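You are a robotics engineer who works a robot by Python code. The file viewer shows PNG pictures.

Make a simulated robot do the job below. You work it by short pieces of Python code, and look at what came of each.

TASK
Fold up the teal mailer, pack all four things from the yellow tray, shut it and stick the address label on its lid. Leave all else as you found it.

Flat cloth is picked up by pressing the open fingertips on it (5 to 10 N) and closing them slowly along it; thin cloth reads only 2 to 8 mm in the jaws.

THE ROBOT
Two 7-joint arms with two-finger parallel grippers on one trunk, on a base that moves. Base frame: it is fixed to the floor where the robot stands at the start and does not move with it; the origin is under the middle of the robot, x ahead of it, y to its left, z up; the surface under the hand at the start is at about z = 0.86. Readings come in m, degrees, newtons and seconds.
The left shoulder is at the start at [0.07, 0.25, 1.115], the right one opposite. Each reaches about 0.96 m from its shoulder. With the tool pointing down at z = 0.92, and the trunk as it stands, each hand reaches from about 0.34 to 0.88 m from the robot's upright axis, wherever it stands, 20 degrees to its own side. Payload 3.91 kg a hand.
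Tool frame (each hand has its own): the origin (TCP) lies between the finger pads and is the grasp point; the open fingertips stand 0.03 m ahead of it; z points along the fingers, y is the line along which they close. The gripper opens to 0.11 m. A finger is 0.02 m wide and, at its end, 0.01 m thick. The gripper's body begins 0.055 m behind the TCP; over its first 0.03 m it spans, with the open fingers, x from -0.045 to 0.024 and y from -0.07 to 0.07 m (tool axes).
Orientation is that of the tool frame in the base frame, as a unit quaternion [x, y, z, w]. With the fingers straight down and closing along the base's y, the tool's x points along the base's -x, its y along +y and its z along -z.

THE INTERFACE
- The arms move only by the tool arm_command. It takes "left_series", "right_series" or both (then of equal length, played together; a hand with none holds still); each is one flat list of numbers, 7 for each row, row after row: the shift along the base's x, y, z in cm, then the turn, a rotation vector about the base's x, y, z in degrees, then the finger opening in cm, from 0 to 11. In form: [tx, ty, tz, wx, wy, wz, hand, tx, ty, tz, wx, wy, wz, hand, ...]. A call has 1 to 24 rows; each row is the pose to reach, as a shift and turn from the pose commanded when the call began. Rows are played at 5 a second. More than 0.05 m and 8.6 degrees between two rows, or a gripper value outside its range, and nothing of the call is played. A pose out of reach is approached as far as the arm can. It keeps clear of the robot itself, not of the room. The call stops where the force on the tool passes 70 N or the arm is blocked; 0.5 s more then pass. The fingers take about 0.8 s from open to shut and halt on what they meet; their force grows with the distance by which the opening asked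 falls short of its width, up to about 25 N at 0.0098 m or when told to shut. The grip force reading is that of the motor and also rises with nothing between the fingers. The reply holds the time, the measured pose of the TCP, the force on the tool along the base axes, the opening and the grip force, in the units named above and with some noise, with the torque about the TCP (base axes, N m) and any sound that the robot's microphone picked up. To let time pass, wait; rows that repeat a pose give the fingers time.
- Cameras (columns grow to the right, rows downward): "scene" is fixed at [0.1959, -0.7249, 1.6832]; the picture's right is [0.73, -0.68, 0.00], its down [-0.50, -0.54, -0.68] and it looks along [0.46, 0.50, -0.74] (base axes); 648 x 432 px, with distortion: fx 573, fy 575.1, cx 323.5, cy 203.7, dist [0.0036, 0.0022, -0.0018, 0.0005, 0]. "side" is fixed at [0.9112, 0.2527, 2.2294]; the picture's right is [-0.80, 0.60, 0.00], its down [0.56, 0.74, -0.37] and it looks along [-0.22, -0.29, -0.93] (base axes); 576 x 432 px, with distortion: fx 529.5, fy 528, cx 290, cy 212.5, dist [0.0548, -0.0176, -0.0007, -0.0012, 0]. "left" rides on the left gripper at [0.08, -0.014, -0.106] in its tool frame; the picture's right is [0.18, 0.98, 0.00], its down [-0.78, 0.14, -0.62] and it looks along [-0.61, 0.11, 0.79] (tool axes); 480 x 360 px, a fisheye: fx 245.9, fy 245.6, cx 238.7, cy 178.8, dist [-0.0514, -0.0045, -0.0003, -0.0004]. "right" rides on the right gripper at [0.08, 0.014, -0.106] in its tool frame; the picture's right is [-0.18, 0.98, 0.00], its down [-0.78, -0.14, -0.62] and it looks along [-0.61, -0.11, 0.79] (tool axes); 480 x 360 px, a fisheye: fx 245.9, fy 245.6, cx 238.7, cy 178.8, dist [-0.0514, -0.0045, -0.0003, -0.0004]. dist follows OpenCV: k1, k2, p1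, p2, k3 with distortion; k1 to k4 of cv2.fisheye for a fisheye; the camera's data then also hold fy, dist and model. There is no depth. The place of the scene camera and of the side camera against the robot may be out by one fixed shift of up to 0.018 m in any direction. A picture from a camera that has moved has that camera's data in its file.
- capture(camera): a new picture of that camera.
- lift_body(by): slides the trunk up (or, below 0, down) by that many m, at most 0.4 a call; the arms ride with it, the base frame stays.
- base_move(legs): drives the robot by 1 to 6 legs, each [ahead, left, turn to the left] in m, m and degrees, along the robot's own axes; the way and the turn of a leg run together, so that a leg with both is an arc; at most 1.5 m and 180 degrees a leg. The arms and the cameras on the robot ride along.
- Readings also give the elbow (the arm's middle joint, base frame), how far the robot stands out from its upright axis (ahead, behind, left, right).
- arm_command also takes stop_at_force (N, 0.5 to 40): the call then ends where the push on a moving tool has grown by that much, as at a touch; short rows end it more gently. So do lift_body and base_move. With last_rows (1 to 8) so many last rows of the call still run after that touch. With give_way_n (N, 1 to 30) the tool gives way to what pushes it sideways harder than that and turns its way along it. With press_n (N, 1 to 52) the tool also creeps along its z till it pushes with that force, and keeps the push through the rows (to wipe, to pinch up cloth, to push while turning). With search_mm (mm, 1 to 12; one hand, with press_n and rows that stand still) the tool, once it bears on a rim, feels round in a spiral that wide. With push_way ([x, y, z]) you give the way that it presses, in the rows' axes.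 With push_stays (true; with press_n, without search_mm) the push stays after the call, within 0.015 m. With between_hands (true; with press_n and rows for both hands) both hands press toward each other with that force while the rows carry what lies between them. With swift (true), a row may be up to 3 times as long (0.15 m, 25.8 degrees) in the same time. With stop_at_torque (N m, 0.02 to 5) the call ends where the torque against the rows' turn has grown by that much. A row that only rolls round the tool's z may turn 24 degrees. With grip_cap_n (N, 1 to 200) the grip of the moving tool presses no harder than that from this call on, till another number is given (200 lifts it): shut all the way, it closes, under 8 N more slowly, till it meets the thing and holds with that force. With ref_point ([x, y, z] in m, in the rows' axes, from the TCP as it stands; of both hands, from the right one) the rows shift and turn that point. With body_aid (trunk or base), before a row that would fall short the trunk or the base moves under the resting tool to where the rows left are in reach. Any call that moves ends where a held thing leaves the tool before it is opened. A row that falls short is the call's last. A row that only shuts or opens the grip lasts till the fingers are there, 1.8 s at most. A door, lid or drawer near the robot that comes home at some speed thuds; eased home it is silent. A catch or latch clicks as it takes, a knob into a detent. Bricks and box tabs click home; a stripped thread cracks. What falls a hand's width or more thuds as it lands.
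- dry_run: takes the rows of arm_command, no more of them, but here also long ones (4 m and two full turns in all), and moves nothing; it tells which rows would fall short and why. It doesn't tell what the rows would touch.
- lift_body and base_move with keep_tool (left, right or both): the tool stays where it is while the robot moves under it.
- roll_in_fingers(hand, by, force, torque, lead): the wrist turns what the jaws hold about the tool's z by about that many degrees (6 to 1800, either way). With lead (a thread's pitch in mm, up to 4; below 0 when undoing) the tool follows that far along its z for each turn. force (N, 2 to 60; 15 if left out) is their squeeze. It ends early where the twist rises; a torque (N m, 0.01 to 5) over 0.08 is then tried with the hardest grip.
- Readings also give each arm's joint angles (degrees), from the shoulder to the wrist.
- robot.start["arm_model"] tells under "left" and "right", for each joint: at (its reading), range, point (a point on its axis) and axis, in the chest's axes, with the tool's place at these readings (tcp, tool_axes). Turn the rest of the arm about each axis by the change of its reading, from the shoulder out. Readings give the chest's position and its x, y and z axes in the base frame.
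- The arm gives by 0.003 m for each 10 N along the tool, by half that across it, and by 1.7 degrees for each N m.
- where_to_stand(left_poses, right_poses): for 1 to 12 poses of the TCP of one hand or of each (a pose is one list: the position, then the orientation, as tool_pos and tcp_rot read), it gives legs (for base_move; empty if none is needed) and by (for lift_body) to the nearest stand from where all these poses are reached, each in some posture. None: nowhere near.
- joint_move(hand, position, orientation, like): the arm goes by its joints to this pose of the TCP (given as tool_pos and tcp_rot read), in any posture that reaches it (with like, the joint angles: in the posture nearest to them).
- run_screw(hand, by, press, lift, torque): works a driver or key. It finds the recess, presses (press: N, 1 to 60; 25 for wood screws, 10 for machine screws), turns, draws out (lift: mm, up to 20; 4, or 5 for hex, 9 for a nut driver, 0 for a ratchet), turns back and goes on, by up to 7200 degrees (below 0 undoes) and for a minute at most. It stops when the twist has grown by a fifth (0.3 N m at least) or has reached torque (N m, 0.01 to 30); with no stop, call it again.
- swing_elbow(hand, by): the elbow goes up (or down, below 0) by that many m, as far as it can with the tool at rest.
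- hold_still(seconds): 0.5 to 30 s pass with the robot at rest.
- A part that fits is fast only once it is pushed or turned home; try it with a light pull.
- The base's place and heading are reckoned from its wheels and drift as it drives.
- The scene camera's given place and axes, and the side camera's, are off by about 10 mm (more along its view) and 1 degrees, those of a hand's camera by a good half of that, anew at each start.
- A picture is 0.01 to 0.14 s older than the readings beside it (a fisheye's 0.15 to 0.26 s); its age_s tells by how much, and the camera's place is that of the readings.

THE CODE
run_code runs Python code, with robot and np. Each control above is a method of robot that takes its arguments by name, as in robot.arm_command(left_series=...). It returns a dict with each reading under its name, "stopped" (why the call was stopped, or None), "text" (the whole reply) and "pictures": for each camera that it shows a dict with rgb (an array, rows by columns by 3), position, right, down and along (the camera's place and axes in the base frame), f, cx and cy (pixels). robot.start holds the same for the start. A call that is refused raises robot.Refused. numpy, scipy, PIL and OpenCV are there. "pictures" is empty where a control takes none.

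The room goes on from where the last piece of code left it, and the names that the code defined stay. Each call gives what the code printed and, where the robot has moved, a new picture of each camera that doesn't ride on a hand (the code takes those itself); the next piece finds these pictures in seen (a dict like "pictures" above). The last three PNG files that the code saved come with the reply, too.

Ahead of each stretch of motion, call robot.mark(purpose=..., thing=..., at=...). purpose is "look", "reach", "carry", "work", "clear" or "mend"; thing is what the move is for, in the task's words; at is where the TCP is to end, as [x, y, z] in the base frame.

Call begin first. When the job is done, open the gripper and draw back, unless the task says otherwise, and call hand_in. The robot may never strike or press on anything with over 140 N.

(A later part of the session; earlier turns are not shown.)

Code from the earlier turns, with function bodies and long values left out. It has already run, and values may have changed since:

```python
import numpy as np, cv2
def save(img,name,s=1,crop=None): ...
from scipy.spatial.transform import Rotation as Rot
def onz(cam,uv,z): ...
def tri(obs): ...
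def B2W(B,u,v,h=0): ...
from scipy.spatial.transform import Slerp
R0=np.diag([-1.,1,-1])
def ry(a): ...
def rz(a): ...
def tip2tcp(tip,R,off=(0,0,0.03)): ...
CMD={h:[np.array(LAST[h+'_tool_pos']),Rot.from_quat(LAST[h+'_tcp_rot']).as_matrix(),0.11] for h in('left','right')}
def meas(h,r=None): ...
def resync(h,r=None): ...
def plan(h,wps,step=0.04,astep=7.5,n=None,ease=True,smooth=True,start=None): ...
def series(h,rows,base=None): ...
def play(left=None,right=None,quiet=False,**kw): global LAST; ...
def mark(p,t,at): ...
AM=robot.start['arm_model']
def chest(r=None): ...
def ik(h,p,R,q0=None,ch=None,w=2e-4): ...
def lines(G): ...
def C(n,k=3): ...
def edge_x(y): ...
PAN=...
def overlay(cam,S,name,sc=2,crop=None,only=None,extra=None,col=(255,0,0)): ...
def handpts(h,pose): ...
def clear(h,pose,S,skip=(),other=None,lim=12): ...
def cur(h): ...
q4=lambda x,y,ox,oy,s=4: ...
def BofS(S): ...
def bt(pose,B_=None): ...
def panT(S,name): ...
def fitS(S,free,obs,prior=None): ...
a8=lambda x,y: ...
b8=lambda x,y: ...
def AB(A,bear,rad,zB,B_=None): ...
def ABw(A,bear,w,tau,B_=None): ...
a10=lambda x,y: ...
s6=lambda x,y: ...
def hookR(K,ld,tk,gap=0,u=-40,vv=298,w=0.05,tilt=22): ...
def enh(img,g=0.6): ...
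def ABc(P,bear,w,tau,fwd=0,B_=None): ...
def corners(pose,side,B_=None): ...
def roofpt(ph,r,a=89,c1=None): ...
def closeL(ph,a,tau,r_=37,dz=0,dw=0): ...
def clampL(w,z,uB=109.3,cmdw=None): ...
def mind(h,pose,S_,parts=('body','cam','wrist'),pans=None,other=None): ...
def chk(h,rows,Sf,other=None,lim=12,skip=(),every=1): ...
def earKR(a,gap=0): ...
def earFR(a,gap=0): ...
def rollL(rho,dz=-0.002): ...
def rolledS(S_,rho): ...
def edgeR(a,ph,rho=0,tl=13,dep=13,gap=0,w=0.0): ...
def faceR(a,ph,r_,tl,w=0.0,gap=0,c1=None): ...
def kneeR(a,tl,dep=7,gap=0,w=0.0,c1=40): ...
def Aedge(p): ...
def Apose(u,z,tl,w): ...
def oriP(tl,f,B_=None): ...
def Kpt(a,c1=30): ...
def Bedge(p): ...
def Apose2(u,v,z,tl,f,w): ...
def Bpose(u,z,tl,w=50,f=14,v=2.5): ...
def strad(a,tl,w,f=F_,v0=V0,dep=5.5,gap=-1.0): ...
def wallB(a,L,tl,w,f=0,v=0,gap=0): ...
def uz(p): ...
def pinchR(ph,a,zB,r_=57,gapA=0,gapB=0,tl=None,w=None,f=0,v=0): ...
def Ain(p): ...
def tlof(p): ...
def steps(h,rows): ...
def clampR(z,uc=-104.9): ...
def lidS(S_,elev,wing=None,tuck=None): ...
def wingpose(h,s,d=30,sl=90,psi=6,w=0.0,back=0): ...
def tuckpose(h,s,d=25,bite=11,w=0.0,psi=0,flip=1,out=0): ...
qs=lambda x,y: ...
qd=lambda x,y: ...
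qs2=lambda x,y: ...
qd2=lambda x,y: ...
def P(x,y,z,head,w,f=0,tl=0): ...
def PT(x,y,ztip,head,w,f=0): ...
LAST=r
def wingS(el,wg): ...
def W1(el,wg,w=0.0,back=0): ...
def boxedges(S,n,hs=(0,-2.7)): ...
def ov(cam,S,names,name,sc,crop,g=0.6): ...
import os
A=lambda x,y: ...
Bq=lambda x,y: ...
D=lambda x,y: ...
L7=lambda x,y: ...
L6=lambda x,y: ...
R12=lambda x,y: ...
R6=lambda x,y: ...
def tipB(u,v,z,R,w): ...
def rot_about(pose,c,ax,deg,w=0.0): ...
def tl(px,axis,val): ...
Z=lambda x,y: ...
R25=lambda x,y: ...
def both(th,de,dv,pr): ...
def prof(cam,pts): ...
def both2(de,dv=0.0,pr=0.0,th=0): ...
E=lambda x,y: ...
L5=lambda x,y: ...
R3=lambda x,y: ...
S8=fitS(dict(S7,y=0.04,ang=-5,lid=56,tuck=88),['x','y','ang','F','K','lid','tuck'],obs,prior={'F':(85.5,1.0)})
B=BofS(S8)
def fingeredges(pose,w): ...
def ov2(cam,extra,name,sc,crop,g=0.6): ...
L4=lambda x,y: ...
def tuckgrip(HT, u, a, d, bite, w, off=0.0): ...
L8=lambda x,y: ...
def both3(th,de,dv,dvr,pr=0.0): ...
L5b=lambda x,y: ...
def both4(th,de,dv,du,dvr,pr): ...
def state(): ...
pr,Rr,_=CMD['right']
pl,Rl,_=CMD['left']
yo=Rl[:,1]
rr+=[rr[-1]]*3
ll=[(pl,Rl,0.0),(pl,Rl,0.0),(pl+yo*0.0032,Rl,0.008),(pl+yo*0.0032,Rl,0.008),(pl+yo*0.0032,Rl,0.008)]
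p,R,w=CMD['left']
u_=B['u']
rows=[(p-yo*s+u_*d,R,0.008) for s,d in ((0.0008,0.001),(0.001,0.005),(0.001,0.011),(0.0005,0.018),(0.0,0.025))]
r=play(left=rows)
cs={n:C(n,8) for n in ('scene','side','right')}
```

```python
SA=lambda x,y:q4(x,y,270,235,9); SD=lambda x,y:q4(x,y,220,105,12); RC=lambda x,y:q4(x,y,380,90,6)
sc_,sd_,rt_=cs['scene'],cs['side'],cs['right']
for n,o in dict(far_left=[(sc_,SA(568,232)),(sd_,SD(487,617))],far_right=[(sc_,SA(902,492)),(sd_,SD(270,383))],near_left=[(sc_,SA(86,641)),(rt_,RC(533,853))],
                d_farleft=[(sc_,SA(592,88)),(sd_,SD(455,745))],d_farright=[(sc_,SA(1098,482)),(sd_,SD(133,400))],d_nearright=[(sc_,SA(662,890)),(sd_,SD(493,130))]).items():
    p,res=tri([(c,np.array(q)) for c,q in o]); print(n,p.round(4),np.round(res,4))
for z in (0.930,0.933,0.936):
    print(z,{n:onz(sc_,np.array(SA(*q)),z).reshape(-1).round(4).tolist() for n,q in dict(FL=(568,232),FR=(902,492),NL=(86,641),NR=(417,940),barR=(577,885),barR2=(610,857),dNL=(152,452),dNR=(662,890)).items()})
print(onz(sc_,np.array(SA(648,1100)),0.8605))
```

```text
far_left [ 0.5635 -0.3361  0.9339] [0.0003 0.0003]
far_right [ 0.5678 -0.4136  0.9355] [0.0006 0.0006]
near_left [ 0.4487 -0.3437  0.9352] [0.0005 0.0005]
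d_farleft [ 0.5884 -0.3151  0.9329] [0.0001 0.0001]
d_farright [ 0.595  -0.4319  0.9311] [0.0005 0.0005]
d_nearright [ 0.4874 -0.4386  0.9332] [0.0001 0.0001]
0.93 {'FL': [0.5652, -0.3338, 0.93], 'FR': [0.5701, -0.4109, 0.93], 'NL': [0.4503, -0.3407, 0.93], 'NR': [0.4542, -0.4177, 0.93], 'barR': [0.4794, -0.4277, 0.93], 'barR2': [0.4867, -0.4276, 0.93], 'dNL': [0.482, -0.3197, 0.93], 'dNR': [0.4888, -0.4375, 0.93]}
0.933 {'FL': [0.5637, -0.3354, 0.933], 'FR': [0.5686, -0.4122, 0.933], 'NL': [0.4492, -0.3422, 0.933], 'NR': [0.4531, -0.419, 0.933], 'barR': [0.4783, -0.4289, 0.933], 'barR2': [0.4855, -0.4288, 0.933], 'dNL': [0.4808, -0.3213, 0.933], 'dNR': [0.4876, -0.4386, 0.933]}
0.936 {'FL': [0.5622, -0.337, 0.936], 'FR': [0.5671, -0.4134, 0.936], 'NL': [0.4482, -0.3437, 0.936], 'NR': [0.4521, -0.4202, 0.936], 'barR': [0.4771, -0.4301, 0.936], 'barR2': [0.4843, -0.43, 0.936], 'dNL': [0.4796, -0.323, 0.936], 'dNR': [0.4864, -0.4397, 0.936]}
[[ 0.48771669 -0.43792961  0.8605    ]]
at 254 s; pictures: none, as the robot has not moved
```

```python
E9=lambda x,y:q4(x,y,115,65,9); L5=lambda x,y:q4(x,y,35,25,5)
lf_=C('left',4)
obs=[(sc_,'F',(-105,-134.2,-1.35),E9(815,1050)),(sc_,'F',(105,-134.2,-1.35),E9(355,492)),(sc_,'F',(105,-66.1,-2.7),E9(432,700)),(sc_,'oR',(-107.6,-66,-2.7),E9(900,1268)),(sc_,'oL',(176,66,-1.35),E9(905,245)),
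(sc_,'lid',(96.6,263.2,-2.0),E9(402,262)),(sc_,'lid',(-96.6,263.2,-2.0),E9(850,775)),
(lf_,'oL',(176,66,-2.7),L5(105,370)),(lf_,'oL',(107.6,66,-2.7),L5(97,722)),(lf_,'lid',(96.6,263.2,-2.0),L5(1052,287)),(lf_,'lid',(-96.6,263.2,-2.0),L5(1058,120))]
S10=fitS(dict(S8,lid=64.5,tuck=95),['x','y','ang','F','K','lid'],obs,prior={'F':(85,1.0),'K':(91.8,0.7)})
B=BofS(S10); E10=180-S10['K']-S10['lid']; print('elev',E10)
resync('left'); p0=tuple(CMD['left'])
Rd=rz(180+S10['ang'])@R0
sl=Slerp([0,1],Rot.from_matrix([p0[1],Rd])); print(np.degrees(Rot.from_matrix(Rd@p0[1].T).magnitude()))
def onlid(e,s=95,u=35,dz=0):
    return tipB(u,64-s*np.cos(np.radians(e))+8.5,69.3+s*np.sin(np.radians(e))-0.8*min(1,e/10)+dz,Rd,0.0)
c1=tipB(122,-58,100,sl(0.08).as_matrix(),0.0)
c2=tipB(116,-45,132,sl(0.4).as_matrix(),0.0)
c3=tipB(70,-24,134,sl(0.8).as_matrix(),0.0)
c4=onlid(E10,dz=8)
rowsL=plan('left',[c1,c2,c3,c4],step=0.03,astep=8.2)
print(len(rowsL)); chk('left',rowsL,S10,other=cur('right'),lim=12)
r=robot.dry_run(left_series=series('left',rowsL)); print(r['text'])
```

```text
{'x': 0.5998, 'y': 0.0421, 'ang': -6.2, 'F': 85.1, 'K': 91.5, 'lid': 65.2} res [0.4 0.8 0.6 1.2 0.1 0.5 0.6 0.3 0.5 0.9 0.3 0.7 0.9 0.3 0.3 1.5 0.6 0.
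 0.3 0.5 0.8 0.2 0.1 0.4]
elev 23.299499544227714
110.09462857598197
15
0 [114. -63.  93.] w4 ['tip-/sL 12'] [43, 53, -38, 103, -36, 61, -52]  elb [0.25 0.57 0.88]
1 [122. -56. 104.] w0 [] [48, 57, -41, 104, -40, 59, -43]  elb [0.25 0.58 0.9 ]
2 [122. -53. 113.] w0 [] [53, 59, -44, 107, -46, 57, -32]  elb [0.25 0.59 0.93]
3 [120. -50. 122.] w0 [] [59, 60, -48, 109, -52, 56, -20]  elb [0.26 0.59 0.95]
4 [118. -48. 128.] w0 [] [65, 60, -51, 110, -59, 58, -8]  elb [0.27 0.59 0.97]
5 [116. -45. 132.] w0 [] [71, 59, -54, 111, -65, 61, 3]  elb [0.28 0.59 0.98]
6 [113. -42. 133.] w0 [] [76, 57, -57, 111, -71, 65, 13]  elb [0.3  0.58 1.  ]
7 [106. -38. 134.] w0 [] [80, 54, -60, 110, -75, 71, 22]  elb [0.32 0.57 1.01]
8 [ 98. -34. 135.] w0 [] [85, 50, -63, 109, -79, 76, 31]  elb [0.34 0.55 1.03]
9 [ 88. -30. 135.] w0 [] [89, 46, -66, 107, -81, 82, 38]  elb [0.36 0.53 1.05]
10 [ 77. -26. 135.] w0 [] [92, 42, -69, 105, -82, 87, 44]  elb [0.38 0.5  1.06]
11 [ 67. -23. 133.] w0 [] [95, 37, -72, 101, -82, 93, 50]  elb [0.4  0.48 1.08]
12 [ 55. -20. 128.] w0 [] [97, 32, -75, 98, -82, 98, 55]  elb [0.41 0.45 1.09]
13 [ 42. -16. 119.] w0 ['tip+/lid 7', 'tip-/lid 7', 'hands 18'] [98, 27, -78, 93, -82, 102, 60]  elb [0.43 0.42 1.1 ]
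14 [ 35. -15. 114.] w0 ['tip+/lid 4', 'tip-/lid 4', 'hands 9'] [99, 25, -80, 91, -82, 104, 62]  elb [0.44 0.4  1.11]
every row is in reach
at 254 s; pictures: scene, side
```

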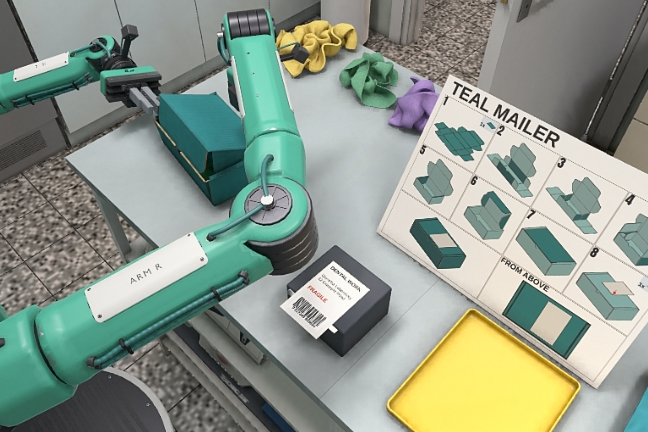

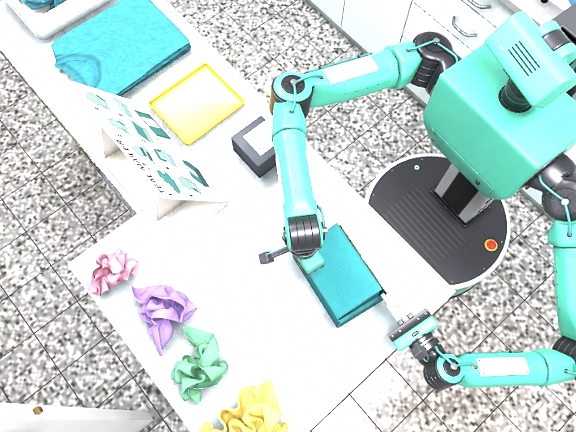

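```python
UL=64
c1=tipB(122,-58,100,sl(0.08).as_matrix(),0.0)
c2=tipB(120,-47,130,sl(0.4).as_matrix(),0.0)
c3=tipB(88,-26,133,sl(0.8).as_matrix(),0.0)
c4=onlid(E10,s=98,u=UL,dz=6)
rowsL=[(p,R,0.0) for p,R,w in plan('left',[c1,c2,c3,c4],step=0.03,astep=8.2)]
es=[22,18,14,10,6,3,0.5,-0.7]
rowsP=[onlid(e,s=98,u=UL) for e in es]
chk('left',rowsL[-5:],S10,other=cur('right'),lim=8); print([clear('left',p,S10,skip=tuple(PAN),other=cur('right')) for p in rowsP],[bt(p) for p in rowsP[::2]])
mark('reach','teal mailer: top of the lid',rowsP[0][0])
r=play(left=rowsL)
pr,Rr,_=CMD['right']
rr=[(pr-np.array([0,0,0.003*(E10-e)/E10]),Rr,0.0) for e in es]
if not r['stopped']:
    mark('work','teal mailer: press the lid shut',rowsP[-1][0])
    r=play(left=rowsP,right=rr)
print(bt(cur('left')),bt(cur('right')))
cs={n:C(n,5) for n in ('scene','side','left','right')}
S11=dict(S10,lid=180-S10['K'],tuck=84)
ov(cs['scene'],S11,['lid','F','oR','oL'],'b.png',5,(130,70,280,220)); os.remove('t1.png'); os.remove('t2.png')
overlay(cs['left'],S11,'a.png',sc=2.5,only=('lid','F','K','oL','oR'))
overlay(cs['right'],S11,'c.png',sc=2.5,only=('lid','F','K','oL','oR'))
```

```text
0 [ 93. -28. 134.] w0 [] [85, 41, -59, 105, -86, 94, 44]  elb [0.38 0.5  1.03]
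1 [ 86. -25. 132.] w0 [] [88, 37, -63, 102, -86, 99, 49]  elb [0.4  0.48 1.04]
2 [ 78. -22. 127.] w0 [] [90, 33, -66, 99, -87, 104, 54]  elb [0.41 0.46 1.05]
3 [ 69. -19. 118.] w0 ['tip+/lid 6', 'tip-/lid 5'] [92, 29, -69, 95, -87, 108, 58]  elb [0.43 0.43 1.06]
4 [ 64. -18. 113.] w0 ['tip+/lid 2', 'tip-/lid 2', 'hands 19'] [92, 27, -71, 93, -87, 110, 61]  elb [0.43 0.42 1.07]
[['hands 23'], ['hands 28'], [], [], [], [], [], []] [array([ 64., -18., 105.]), array([ 64., -23.,  92.]), array([ 64., -25.,  79.]), array([ 64., -25.,  70.])]
t=257.2 stopped=None
 left tcp [0.5891 0.1059 1.0059] tip [0.5892 0.106  0.9759] F [0.1, -0.4, -0.3] T [-0.01, -0.01, -0.03] w 0.0001 g 19.3 q [100.6, 29.3, -81.9, 93.8, -80.1, 102.4, 59.8]
 right tcp [ 0.6594 -0.0305  0.9651] tip [ 0.6594 -0.0301  0.9351] F [1.2, 1.6, 16.0] T [0.08, 0.17, 0.02] w 0.0002 g 18.8 q [99.3, 16.1, -87.9, 75.7, -82.3, 96.0, 65.0]
 | left joints allow a turn about the tool's z of: [230.0, -110.0]
!! off right [-0.0007 -0.0014  0.0077] 0.3
t=259.1 stopped=None
 left tcp [0.5813 0.1076 0.9624] tip [0.5814 0.1077 0.9324] F [-0.2, 0.4, 1.4] T [0.03, 0.0, -0.01] w 0.0001 g 19.8 q [97.0, 30.6, -83.5, 97.5, -82.9, 99.1, 61.4]
 right tcp [ 0.6568 -0.0305  0.9618] tip [ 0.6568 -0.0302  0.9318] F [-2.8, 1.3, 13.9] T [0.01, 0.15, -0.01] w 0.0002 g 18.9 q [99.0, 16.1, -88.1, 75.9, -82.4, 95.9, 65.1]
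 | left joints allow a turn about the tool's z of: [230.0, -110.0]
 | right joints allow a turn about the tool's z of: [110.0, -230.0]
[ 63. -25.  69.] [-66.  64.  69.]
at 259 s; pictures: scene, side, b.png, a.png, c.png
```

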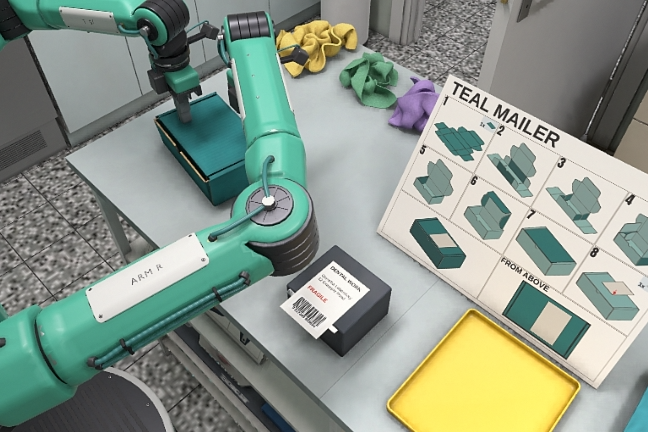

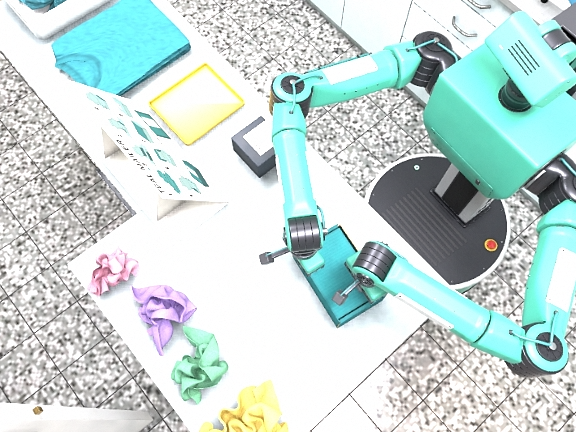

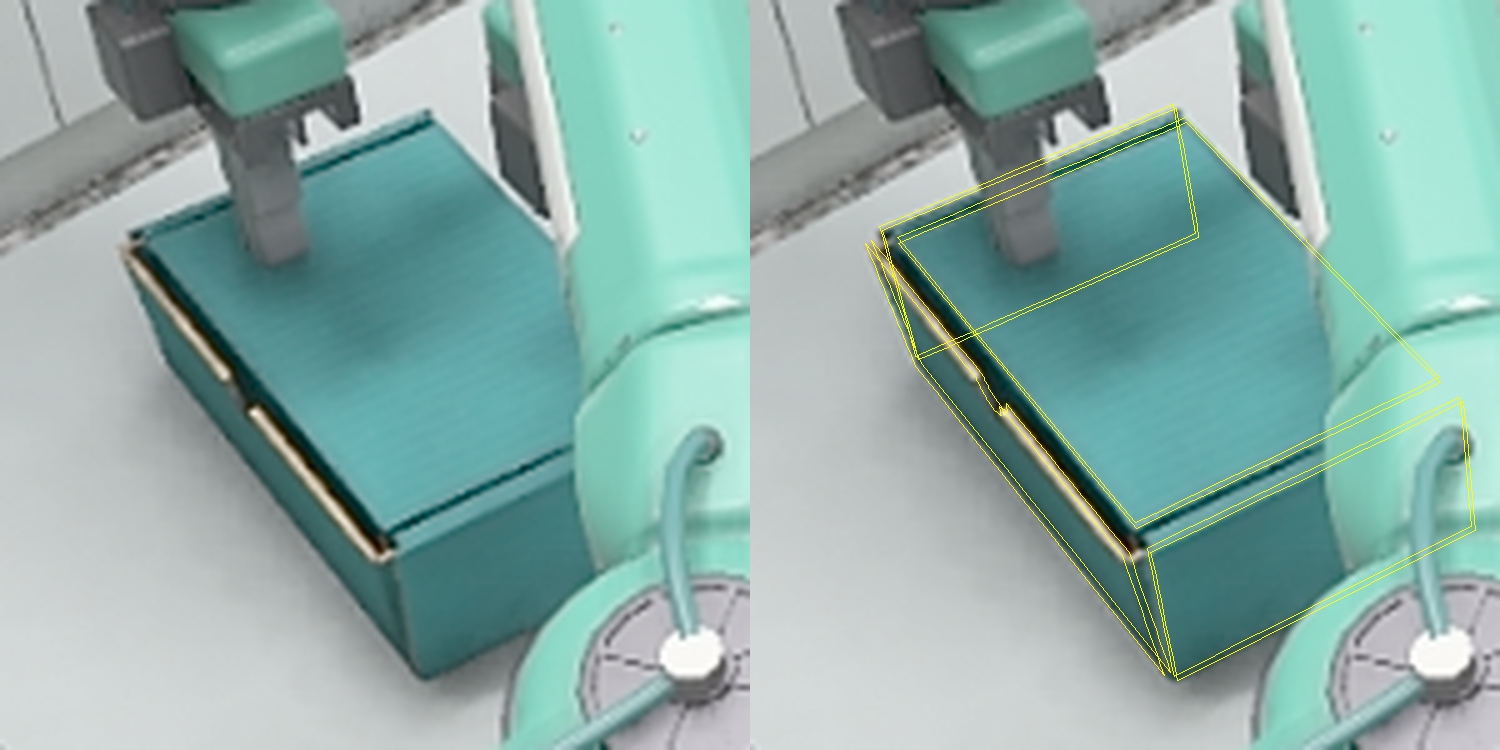

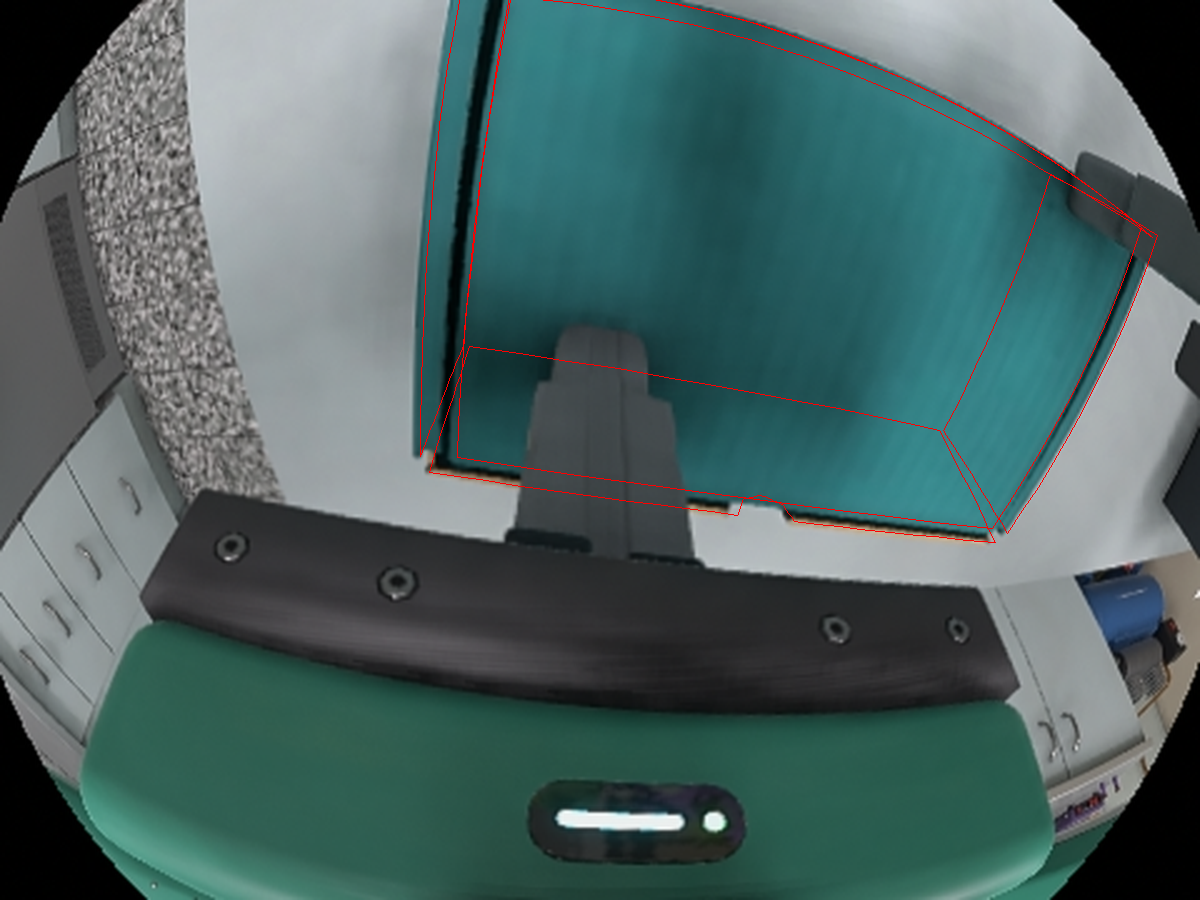

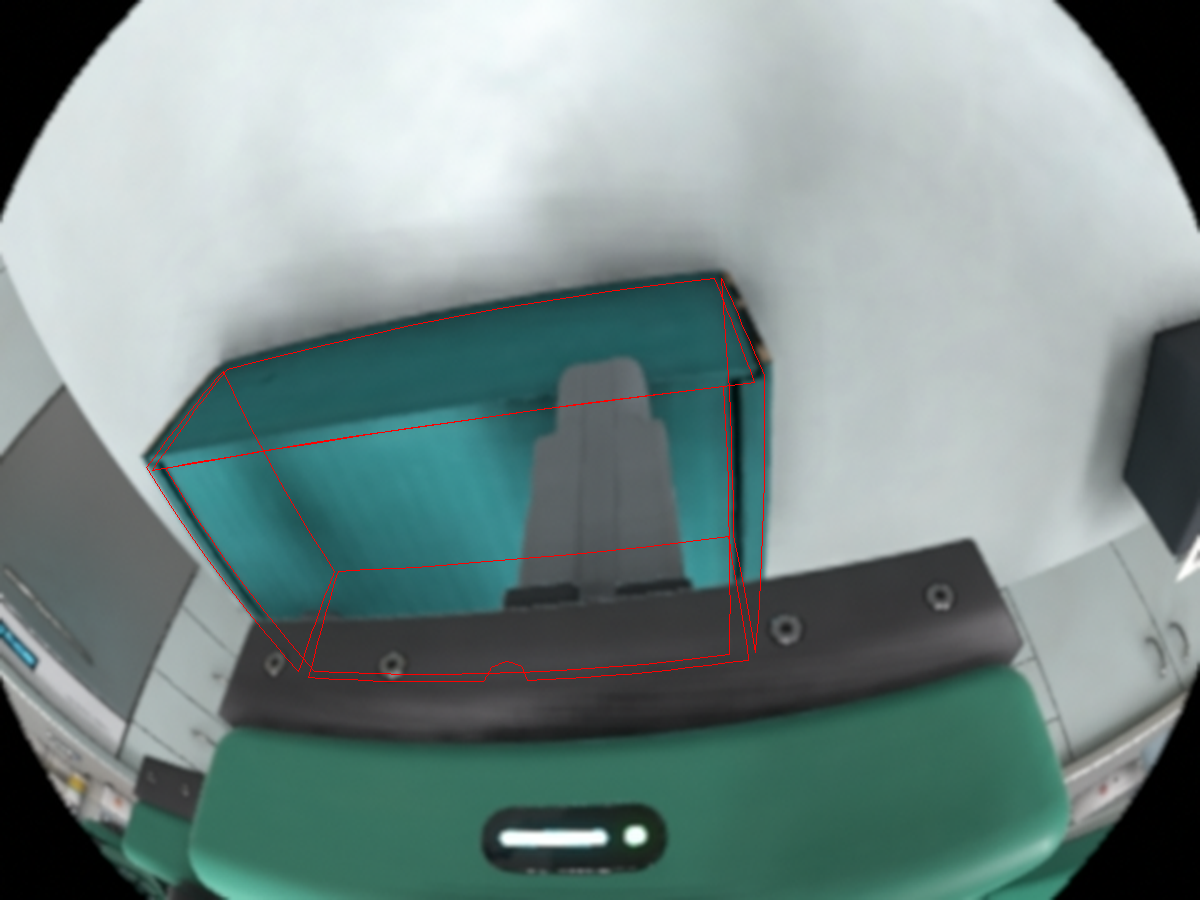

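```python
LC=np.array([[0.563,-0.3362,0.9345],[0.5679,-0.4128,0.9345],[0.4526,-0.4196,0.9345],[0.4487,-0.343,0.9345]])
LN=(LC[2]+LC[3])/2; LF=(LC[0]+LC[1])/2; LA=np.degrees(np.arctan2(*(LF-LN)[[1,0]])); LLEN=np.linalg.norm(LF-LN); print(LN,LA,LLEN)
def labelgrip(N,ang,delta,side,bite=16,pitch=0,w=0.0,back=0):
    # N: middle of the label's near edge; ang: heading of its long axis; pitch: far end down
    Q=rz(ang)@ry(pitch); z=Q@rz(delta)@np.array([1.,0,0]); x=Q@rz(delta)@np.array([0,side*1.,0]); R=np.c_[x,np.cross(z,x),z]
    tip=N+Q[:,0]*bite/1000-z*back/1000
    return (tip2tcp(tip,R),R,w)
print(ry(6)@np.array([1.,0,0]), AM['right']['range'], LAST['chest position'] if 'chest position' in LAST else LAST.keys())
NB=B2W(B,-0.025,-0.058,0.0693+0.012)
for side in (1,-1):
    for delta in (0,15,30):
        out=[]
        q=None
        for nm,pz in (('pre',labelgrip(LN,LA,delta,side,back=35)),('grip',labelgrip(LN,LA,delta,side)),('box',labelgrip(NB,S10['ang'],delta,side,pitch=6))):
            sl=Slerp([0,1],Rot.from_matrix([cur('right')[1],pz[1]]))
            if q is None:
                for f in np.linspace(0.1,1,8): q,e,ea,pts=ik('right',cur('right')[0]*(1-f)+pz[0]*f,sl(f).as_matrix(),q)
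            q,e,ea,pts=ik('right',pz[0],pz[1],q)
            out.append('%s %s e%.3f elb %s'%(nm,q.round(0).astype(int).tolist(),e,pts[3].round(2)))
        print(side,delta,*out,sep='\n   ')
```

```text
[ 0.45065 -0.3813   0.9345 ] 3.3898658008179035 0.11500121738486077
[ 0.9945219   0.         -0.10452846] [[-66.0, 170.0], [-23.0, 147.0], [-147.0, 147.0], [2.0, 144.0], [-164.0, 164.0], [-115.0, 115.0], [-172.0, 172.0]] [0.0032, -0.0001, 1.0477]
1
   0
   pre [137, 139, -147, 144, -164, 15, -54] e0.025 elb [-0.12 -0.52  0.82]
   grip [141, 132, -147, 144, -164, 23, -48] e0.016 elb [-0.08 -0.55  0.84]
   box [102, 5, -114, 122, -161, 115, 32] e0.000 elb [ 0.46 -0.27  1.13]
1
   15
   pre [-62, 53, 48, 142, -164, 3, -41] e0.000 elb [-0.13 -0.58  0.93]
   grip [-51, 57, 40, 141, -164, 9, -41] e0.000 elb [-0.08 -0.59  0.91]
   box [116, 6, -127, 129, -164, 97, 45] e0.000 elb [ 0.43 -0.27  1.21]
1
   30
   pre [100, 118, -119, 132, -164, -19, -34] e0.000 elb [-0.1  -0.61  1.01]
   grip [109, 113, -125, 132, -161, -14, -37] e0.000 elb [-0.06 -0.62  0.99]
   box [139, -14, -147, 132, -164, 80, 79] e0.009 elb [ 0.34 -0.14  1.33]
-1
   0
   pre [137, 139, -147, 144, -164, 15, 126] e0.025 elb [-0.12 -0.52  0.82]
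   grip [141, 132, -147, 144, -164, 23, 132] e0.016 elb [-0.08 -0.55  0.84]
   box [82, 13, -85, 123, -164, 115, 172] e0.024 elb [ 0.46 -0.32  1.  ]
-1
   15
   pre [118, 127, -132, 143, -164, 3, 139] e0.000 elb [-0.13 -0.58  0.93]
   grip [129, 123, -140, 141, -164, 9, 139] e0.000 elb [-0.08 -0.59  0.91]
   box [81, 22, -84, 129, -164, 97, 172] e0.022 elb [ 0.44 -0.38  0.99]
-1
   30
   pre [130, 130, -132, 132, -45, 25, 22] e0.000 elb [-0.11 -0.57  0.88]
   grip [132, 123, -138, 132, -45, 18, 23] e0.000 elb [-0.07 -0.59  0.9 ]
   box [98, 26, -114, 132, -6, -81, 23] e0.000 elb [ 0.44 -0.4   1.09]
at 259 s; pictures: none, as the robot has not moved
```

```python
def qp(pz): return [*map(float,pz[0]),*map(float,Rot.from_matrix(pz[1]).as_quat())]
for side in (1,-1):
    for delta in (0,20,35):
        ps=[labelgrip(LN,LA,delta,side,back=35),labelgrip(LN,LA,delta,side),labelgrip(NB,S10['ang'],delta,side,pitch=6)]
        r=robot.where_to_stand(right_poses=[qp(p) for p in ps]); print(side,delta,r['text'])
```

```text
1 0 legs: []
by: 0.1
1 20 legs: []
by: 0.0
1 35 legs: []
by: 0.0
-1 0 legs: []
by: 0.1
-1 20 legs: []
by: 0.0
-1 35 legs: []
by: 0.0
at 259 s; pictures: scene, side
```

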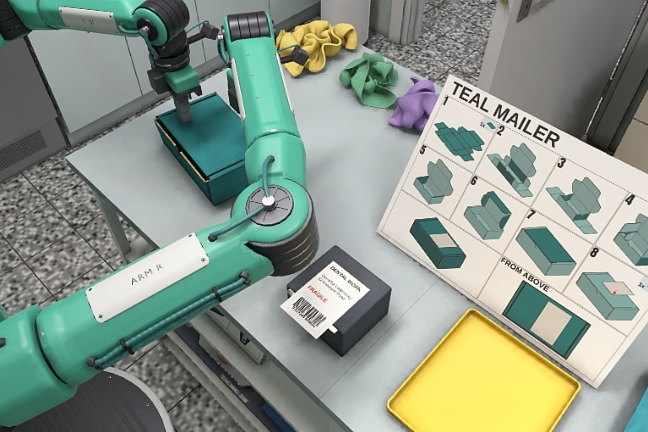

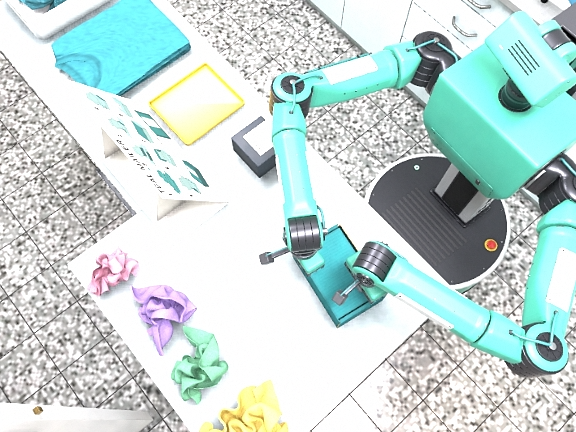

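```python
def labelpath(delta,side,start):
    pre=labelgrip(LN,LA,delta,side,back=40,w=0.024); g=labelgrip(LN,LA,delta,side,w=0.024)
    sl=Slerp([0,1],Rot.from_matrix([start[1],pre[1]]))
    def tp_(x,y,z,f,w): R=sl(f).as_matrix(); return (tip2tcp(np.array([x,y,z]),R),R,w)
    w1=tp_(0.64,-0.06,0.975,0.03,0.0); w2=tp_(0.52,-0.28,1.0,0.5,0.012); w3=tp_(0.435,-0.39,0.965,0.92,0.024)
    A_=plan('right',[w1,w2,w3,pre],step=0.045,astep=8.2,start=start)
    up=labelgrip(LN+[-0.005,0,0.03],LA,delta,side); pl_=labelgrip(NB+[0,0,0.015],S10['ang'],delta,side,pitch=6); dn=labelgrip(NB,S10['ang'],delta,side,pitch=6)
    B_=plan('right',[up,pl_,dn],step=0.045,astep=8.2,start=g)
    return A_,g,B_
rg=np.array(AM['right']['range'])
for side in (1,-1):
    for delta in (0,20,35):
        A_,g,B_=labelpath(delta,side,cur('right'))
        rows=A_[::2]+[A_[-1],g]+B_[::2]+[B_[-1]]
        t=robot.dry_run(right_series=series('right',rows))['text']
        print('side',side,'delta',delta,len(A_),len(rows),t[:330].replace('\n',' | '))
        for lift in (0,0.12,0.22):
            c,Cc=chest(); ch=(c+np.array([0,0,lift]),Cc); q=None; Q=[];E=[];EB=[]
            st=cur('right'); q,e,ea,pts=ik('right',st[0]+[0,0,min(lift,0.03)],st[1],None,ch)
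            for p in A_+[g]+B_:
                q,e,ea,pts=ik('right',p[0],p[1],q,ch); Q.append(q);E.append(e+ea/1000);EB.append(pts[3])
            Q=np.array(Q); mg=np.minimum(Q-rg[:,0],rg[:,1]-Q).min(0)
            print('    lift',lift,'err %.3f'%max(E),'margin',mg.round(0).astype(int).tolist(),'max step',np.abs(np.diff(Q,axis=0)).max().round(0),'grip',Q[len(A_)].round(0).astype(int).tolist(),EB[len(A_)].round(2),'box',Q[-1].round(0).astype(int).tolist())
```

```text
side 1 delta 0 18 18 right hand would fall short: row 6, 7, 8, 9, 10, 11, 12, 13, 14, 15, 16, 17 (row 6: joint 4 at its end (1 is at the shoulder); short by 0.012 m and 3.0 degrees; another posture of the arm reaches the last pose; with body_aid the robot looks for a place from which the rows are in reach)
    lift 0 err 0.079 margin [27, 0, 0, 0, 0, 13, 41] max step 156.0 grip [141, 132, -147, 144, -164, 23, -48] [-0.08 -0.55  0.84] box [-10, -23, -21, 126, -164, 20, -131]
    lift 0.12 err 0.056 margin [24, 0, 13, 0, 0, 20, 38] max step 170.0 grip [-34, 26, 18, 136, -164, 14, -74] [-0.11 -0.43  0.86] box [-18, -23, -21, 116, -164, 5, -134]
    lift 0.22 err 0.126 margin [60, 11, 0, 1, 0, 0, 104] max step 20.0 grip [92, 34, -147, 131, -164, 115, 58] [ 0.41 -0.46  1.26] box [90, -12, -143, 105, -160, 110, 60]
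side 1 delta 20 19 19 right hand would fall short: row 6, 7, 8, 9, 10, 11, 12, 13, 14, 15, 16, 17, 18, 19 (row 6: joint 4 at its end (1 is at the shoulder); short by 0.012 m and 3.0 degrees; another posture of the arm reaches the last pose; with body_aid the robot looks for a place from which the rows are in reach)
    lift 0 err 0.051 margin [30, 0, 0, 0, 0, 16, 51] max step 137.0 grip [122, 120, -135, 138, -164, 1, -38] [-0.08 -0.6   0.94] box [-2, -23, -17, 131, -164, 47, -121]
    lift 0.12 err 0.037 margin [39, 16, 0, 0, 0, 21, 13] max step 57.0 grip [103, 101, -147, 128, -97, -35, -112] [ 0.01 -0.64  1.14] box [80, 19, -116, 123, -18, -94, -159]
    lift 0.22 err 0.015 margin [45, 0, 13, 2, 0, 33, 4] max step 162.0 grip [-15, -4, 41, 116, -89, 63, -167] [-0.02 -0.24  0.88] box [-17, -23, -16, 112, -164, 16, -130]
side 1 delta 35 20 19 right hand would fall short: row 7, 8, 9, 10, 11, 12, 13, 14, 15, 16, 17, 18, 19 (row 7: joint 4 at its end (1 is at the shoulder); short by 0.049 m and 16.0 degrees; another posture of the arm reaches the last pose; with body_aid the robot looks for a place from which the rows are in reach)
    lift 0 err 0.027 margin [47, 30, 34, 0, 20, 17, 0] max step 40.0 grip [76, 107, -100, 129, -139, -26, -56] [-0.03 -0.64  1.07] box [84, 33, -100, 132, -10, -72, -171]
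    lift 0.12 err 0.021 margin [39, 27, 0, 0, 0, 26, 22] max step 31.0 grip [109, 102, -147, 120, -137, -33, -71] [ 0.01 -0.64  1.13] box [87, 25, -124, 124, -26, -77, -150]
    lift 0.22 err 0.005 margin [13, 18, 31, 3, 0, 34, 62] max step 104.0 grip [-35, 64, -1, 108, -164, -33, -57] [-0.02 -0.61  1.11] box [-9, -5, -23, 114, -164, 24, -110]
side -1 delta 0 16 17 right hand would fall short: row 7, 8, 9, 10, 11, 12, 13, 14, 15, 16, 17 (row 7: joint 4 at its end (1 is at the shoulder); short by 0.05 m and 16.0 degrees; another posture of the arm reaches the last pose; with body_aid the robot looks for a place from which the rows are in reach)
    lift 0 err 0.079 margin [27, 0, 0, 0, 0, 19, 23] max step 156.0 grip [141, 132, -147, 144, -164, 23, 132] [-0.08 -0.55  0.84] box [-10, -23, -21, 126, -164, 20, 49]
    lift 0.12 err 0.410 margin [13, 0, 0, 0, 0, 28, 37] max step 42.0 grip [139, 147, -147, 138, -118, 22, 76] [-0.14 -0.48  0.91] box [155, 147, -147, 144, -94, 53, 69]
    lift 0.22 err 0.030 margin [21, 0, 51, 8, 0, 35, 42] max step 87.0 grip [-34, 23, 11, 123, -164, 0, 99] [-0.12 -0.41  0.95] box [-14, -23, -29, 105, -84, -31, -34]
side -1 delta 20 15 17 right hand would fall short: row 12, 13, 14, 15, 16, 17 (row 12: joint 4 at its end (1 is at the shoulder); short by 0.036 m and 2.0 degrees; another posture of the arm reaches the last pose; with body_aid the robot looks for a place from which the rows are in reach)
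    lift 0 err 0.033 margin [47, 16, 13, 0, 79, 19, 92] max step 16.0 grip [119, 118, -134, 138, -60, -2, 39] [-0.08 -0.61  0.95] box [104, 16, -118, 131, 4, -95, 30]
    lift 0.12 err 0.000 margin [77, 39, 34, 4, 56, 28, 88] max step 21.0 grip [62, 96, -111, 128, -93, -43, 67] [ 0.05 -0.65  1.17] box [62, 24, -99, 123, -27, -87, 5]
    lift 0.22 err 0.000 margin [84, 41, 25, 14, 25, 32, 65] max step 52.0 grip [59, 83, -120, 116, -95, -57, 67] [ 0.12 -0.64  1.23] box [55, 23, -105, 112, -37, -83, 13]
side -1 delta 35 15 17 right hand would fall short: row 14, 15 (row 14: joint 3, 4 at its end (1 is at the shoulder); short by 0.086 m and 2.0 degrees; another posture of the arm reaches the last pose; with body_aid the robot looks for a place from which the rows are in reach)
    lift 0 err 0.004 margin [42, 22, 5, 0, 82, 19, 98] max step 15.0 grip [128, 119, -135, 129, -26, 22, 6] [-0.07 -0.61  0.93] box [105, 25, -122, 132, -9, -75, 31]
    lift 0.12 err 0.000 margin [44, 23, 0, 8, 9, 28, 22] max step 37.0 grip [109, 102, -147, 120, 43, 33, -71] [ 0.01 -0.64  1.13] box [87, 25, -124, 124, 154, 77, -150]
    lift 0.22 err 0.000 margin [58, 41, 0, 20, 23, 35, 20] max step 44.0 grip [84, 81, -145, 108, 66, 56, -94] [ 0.14 -0.64  1.25] box [70, 26, -121, 114, 141, 72, -151]
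at 259 s; pictures: scene, side
```

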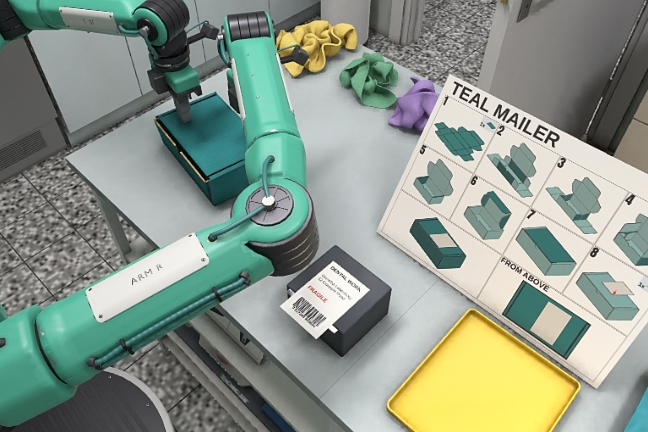

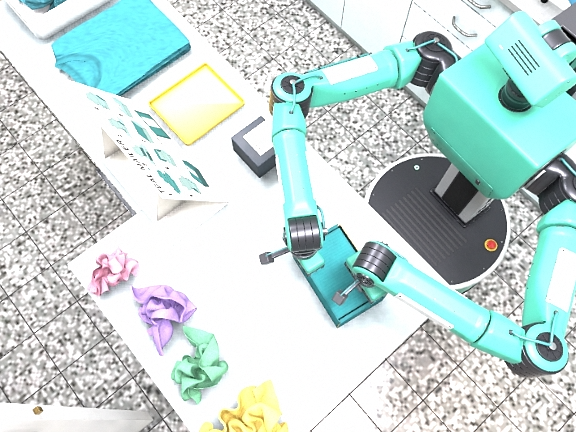

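```python
def labelpath2(delta,start,bite=12):
    side=-1
    pre=labelgrip(LN,LA,delta,side,bite=bite,back=36,w=0.026); g=labelgrip(LN,LA,delta,side,bite=bite,w=0.026)
    sl=Slerp([0,1],Rot.from_matrix([start[1],pre[1]]))
    def tp_(x,y,z,f,w): R=sl(f).as_matrix(); return (tip2tcp(np.array([x,y,z]),R),R,w)
    w1=tp_(0.652,-0.045,0.962,0.02,0.0); w2=tp_(0.53,-0.27,1.0,0.42,0.026); w3=tp_(0.438,-0.40,0.972,0.88,0.026)
    A_=plan('right',[w1,w2,w3,pre],step=0.04,astep=8.0,start=start)
    lg=lambda N,a,p=0:labelgrip(np.array(N),a,delta,side,bite=bite,pitch=p)
    up=lg(LN+[-0.01,0,0.012],LA); c1=lg([0.46,-0.36,1.01],LA); c2=lg([0.535,-0.2,1.02],LA-2,2); c3=lg([0.545,-0.04,0.985],S10['ang'],5); pl_=lg(NB+[0,0,0.015],S10['ang'],6.5)
    B_=plan('right',[up,c1,c2,c3,pl_],step=0.04,astep=8.0,start=g)
    return A_,g,B_
for delta in (25,30,35):
    A_,g,B_=labelpath2(delta,cur('right'))
    rows=A_[::2]+[A_[-1],g]+B_[1::2]+[B_[-1],labelgrip(NB,S10['ang'],delta,-1,bite=12,pitch=6.5),labelgrip(NB,S10['ang'],delta,-1,bite=12,pitch=6.5,back=50)]
    t=robot.dry_run(right_series=series('right',rows))['text']
    print('delta',delta,len(A_),len(B_),len(rows),t[:330].replace('\n',' | '))
    q=None;Q=[];E=[]
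    for p in A_+[g]+B_:
        q,e,ea,pts=ik('right',p[0],p[1],q); Q.append(q);E.append(e+ea/1000)
    Q=np.array(Q); mg=np.minimum(Q-rg[:,0],rg[:,1]-Q).min(0); print('   err %.3f'%max(E),mg.round(0),np.abs(np.diff(Q,axis=0)).max().round(0),Q[:,3].round(0).astype(int).tolist())
```

```text
delta 25 17 14 21 every row is in reach
   err 0.000 [44. 17. 11.  1. 82. 19. 96.] 14.0 [76, 83, 91, 98, 105, 110, 115, 120, 124, 127, 130, 132, 133, 134, 135, 136, 136, 135, 137, 139, 140, 141, 142, 142, 142, 143, 143, 142, 140, 137, 134, 133]
delta 30 17 14 21 every row is in reach
   err 0.000 [43. 19. 12.  2. 82. 19. 98.] 14.0 [76, 83, 91, 98, 104, 109, 114, 118, 122, 125, 128, 130, 131, 131, 133, 133, 133, 132, 134, 136, 137, 139, 139, 140, 140, 141, 142, 141, 140, 137, 135, 133]
delta 35 16 14 20 every row is in reach
   err 0.000 [44. 23. 13.  4. 82. 19. 99.] 14.0 [76, 83, 91, 99, 105, 110, 115, 119, 122, 125, 127, 128, 129, 129, 130, 129, 129, 131, 133, 134, 136, 137, 137, 138, 139, 140, 140, 139, 137, 135, 134]
at 259 s; pictures: scene, side
```

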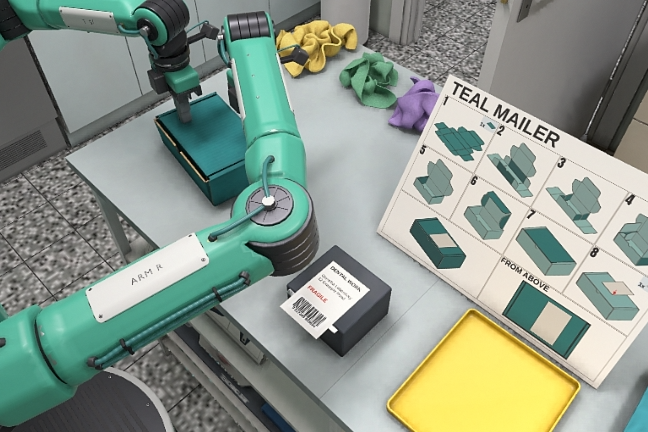

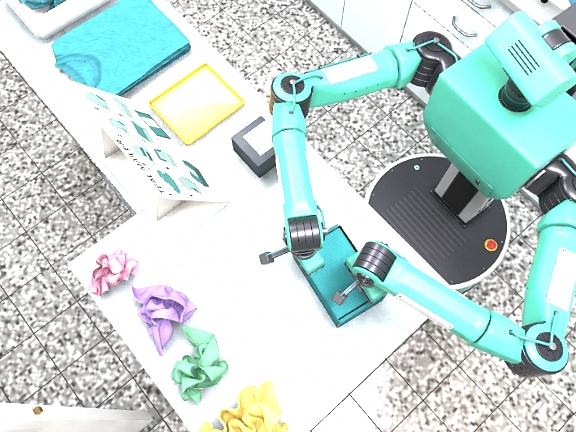

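```python
DEL=30; LBITE=12
def boxdist(W,c,ang,half):
    q=np.abs((W-c)@rz(ang))-half; return np.linalg.norm(np.maximum(q,0),axis=1)+np.minimum(q.max(1),0)
OB=dict(disp=(np.array([0.538,-0.377,0.897]),3.4,np.array([0.055,0.059,0.0365])),bar=(np.array([0.479,-0.379,0.931]),3.4,np.array([0.004,0.05,0.002])),label=((LN+LF)/2,LA,np.array([0.0575,0.0385,0.0005])),
        tray=(np.array([0.595,-0.62,0.872]),3.4,np.array([0.12,0.105,0.013])),guide=(np.array([0.80,-0.51,0.99]),3.4,np.array([0.09,0.22,0.135])))
def obs_clear(h,pose,lim=25,skip=()):
    out=[]
    for k,W in handpts(h,pose).items():
        for n,(c,a,hf) in OB.items():
            if n in skip: continue
            d=boxdist(W,c,a,hf).min()*1000
            if d<lim: out.append('%s/%s %.0f'%(k,n,d))
        dx=np.maximum(np.array([edge_x(y) for y in W[:,1]])-W[:,0],0); dz=np.maximum(W[:,2]-0.8605,0); d=np.hypot(dx,dz).min()*1000
        if d<lim: out.append('%s/table %.0f'%(k,d))
    return out
resync('right'); resync('left'); CMD['right'][2]=0.0; CMD['left'][2]=0.0
A_,g,B_=labelpath2(DEL,tuple(CMD['right']))
Rd=rz(180+S10['ang'])@R0
Lw=plan('left',[tipB(62,-20,88,Rd,0.0),tipB(48,42,125,Rd,0.0)],step=0.02)
for i,p in enumerate(A_+[g]): print(i,(p[0]+p[1][:,2]*0.03).round(3),obs_clear('right',p),clear('right',p,S11,other=Lw[min(i,len(Lw)-1)],lim=12) if i<6 else '')
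for i,p in enumerate(B_): print(i,(p[0]+p[1][:,2]*0.03).round(3),obs_clear('right',p,skip=('label',)),clear('right',p,S11,other=Lw[-1],lim=15))
```

```text
0 [ 0.655 -0.037  0.949] [] []
1 [ 0.645 -0.062  0.969] [] []
2 [ 0.631 -0.092  0.977] [] []
3 [ 0.615 -0.124  0.984] [] []
4 [ 0.598 -0.155  0.988] [] []
5 [ 0.581 -0.186  0.992] [] []
6 [ 0.563 -0.216  0.996] [] 
7 [ 0.544 -0.247  0.998] [] 
8 [ 0.526 -0.276  1.   ] [] 
9 [ 0.509 -0.304  1.001] [] 
10 [ 0.49  -0.332  0.999] [] 
11 [ 0.473 -0.358  0.994] [] 
12 [ 0.457 -0.38   0.988] [] 
13 [ 0.445 -0.395  0.98 ] ['tip+/label 25'] 
14 [ 0.438 -0.4    0.971] ['tip+/label 18'] 
15 [ 0.434 -0.401  0.949] ['tip+/label 13'] 
16 [ 0.433 -0.4    0.934] ['tip+/label 19', 'tip-/label 19'] 
17 [ 0.463 -0.381  0.934] ['tip+/disp 15', 'tip+/bar 11', 'tip+/label 13', 'fin+/label 13', 'tip-/disp 21', 'tip-/bar 16', 'tip-/label 13', 'fin-/label 13', 'body/table 16'] 
0 [ 0.453 -0.38   0.95 ] ['tip+/bar 19', 'tip-/bar 24'] []
1 [ 0.46  -0.373  0.987] [] []
2 [ 0.477 -0.353  1.012] [] []
3 [ 0.498 -0.321  1.016] [] []
4 [ 0.517 -0.287  1.018] ['body/bar 23'] []
5 [ 0.533 -0.252  1.019] ['body/disp 19', 'body/bar 21'] []
6 [ 0.544 -0.216  1.02 ] [] []
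7 [ 0.549 -0.178  1.018] [] []
8 [ 0.552 -0.141  1.012] [] []
9 [ 0.555 -0.104  1.003] [] []
10 [ 0.556 -0.068  0.992] [] []
11 [ 0.557 -0.031  0.981] [] []
12 [0.554 0.005 0.966] [] []
13 [0.551 0.022 0.958] [] ['tip+/lid 13', 'fin+/F 13', 'fin+/lid 8', 'fin+/tuck 11']
at 259 s; pictures: none, as the robot has not moved
```

```python
CMD['right']=[rr[-1][0].copy(),rr[-1][1].copy(),0.0]
print((CMD['right'][0]-meas('right')[0]).round(4))
A_,g,B_=labelpath2(DEL,tuple(CMD['right']))
A_=[(p,R,0.0 if i<4 else 0.026) for i,(p,R,w) in enumerate(A_)]
print(steps('right',A_)[:4],[bt(p) for p in A_[:3]])
mark('reach','address label',g[0])
r=play(left=Lw,right=A_)
cs={n:C(n,5) for n in ('scene','side','left','right')}
ex=[(LC[i],LC[(i+1)%4]) for i in range(4)]
overlay(cs['right'],None,'a.png',sc=2.5,extra=ex)
overlay(cs['left'],S11,'b.png',sc=2.5,only=('lid','F','K','oL','oR'))
ov(cs['scene'],S11,['lid','F','oR','oL'],'c.png',5,(140,75,300,220)); os.remove('t1.png'); os.remove('t2.png')
```

```text
[ 0.0007  0.0014 -0.0077]
[(19, np.float64(0.8)), (35, np.float64(4.2)), (38, np.float64(6.5)), (38, np.float64(5.4))] [array([-70.,  64.,  79.]), array([-92.,  58., 104.]), array([-124.,   47.,  113.])]
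!! off right [ 0.0015 -0.0034 -0.0015] 0.1
t=263.6 stopped=None
 left tcp [0.648  0.0862 1.0187] tip [0.6481 0.0863 0.9887] F [0.6, 0.6, 0.1] T [0.01, 0.0, -0.03] w 0.0001 g 19.5 q [101.0, 22.3, -82.4, 79.3, -82.2, 103.3, 52.2]
 right tcp [ 0.409  -0.4203  0.933 ] tip [ 0.434  -0.4038  0.933 ] F [0.8, -0.5, 0.7] T [0.04, -0.01, 0.02] w 0.0257 g 0.0 q [119.1, 125.9, -127.3, 133.0, -26.3, 21.4, 5.7]
 | left joints allow a turn about the tool's z of: [220.0, -120.0]
 | right joints allow a turn about the tool's z of: [250.0, -210.0]
at 264 s; pictures: scene, side, a.png, b.png, c.png
```

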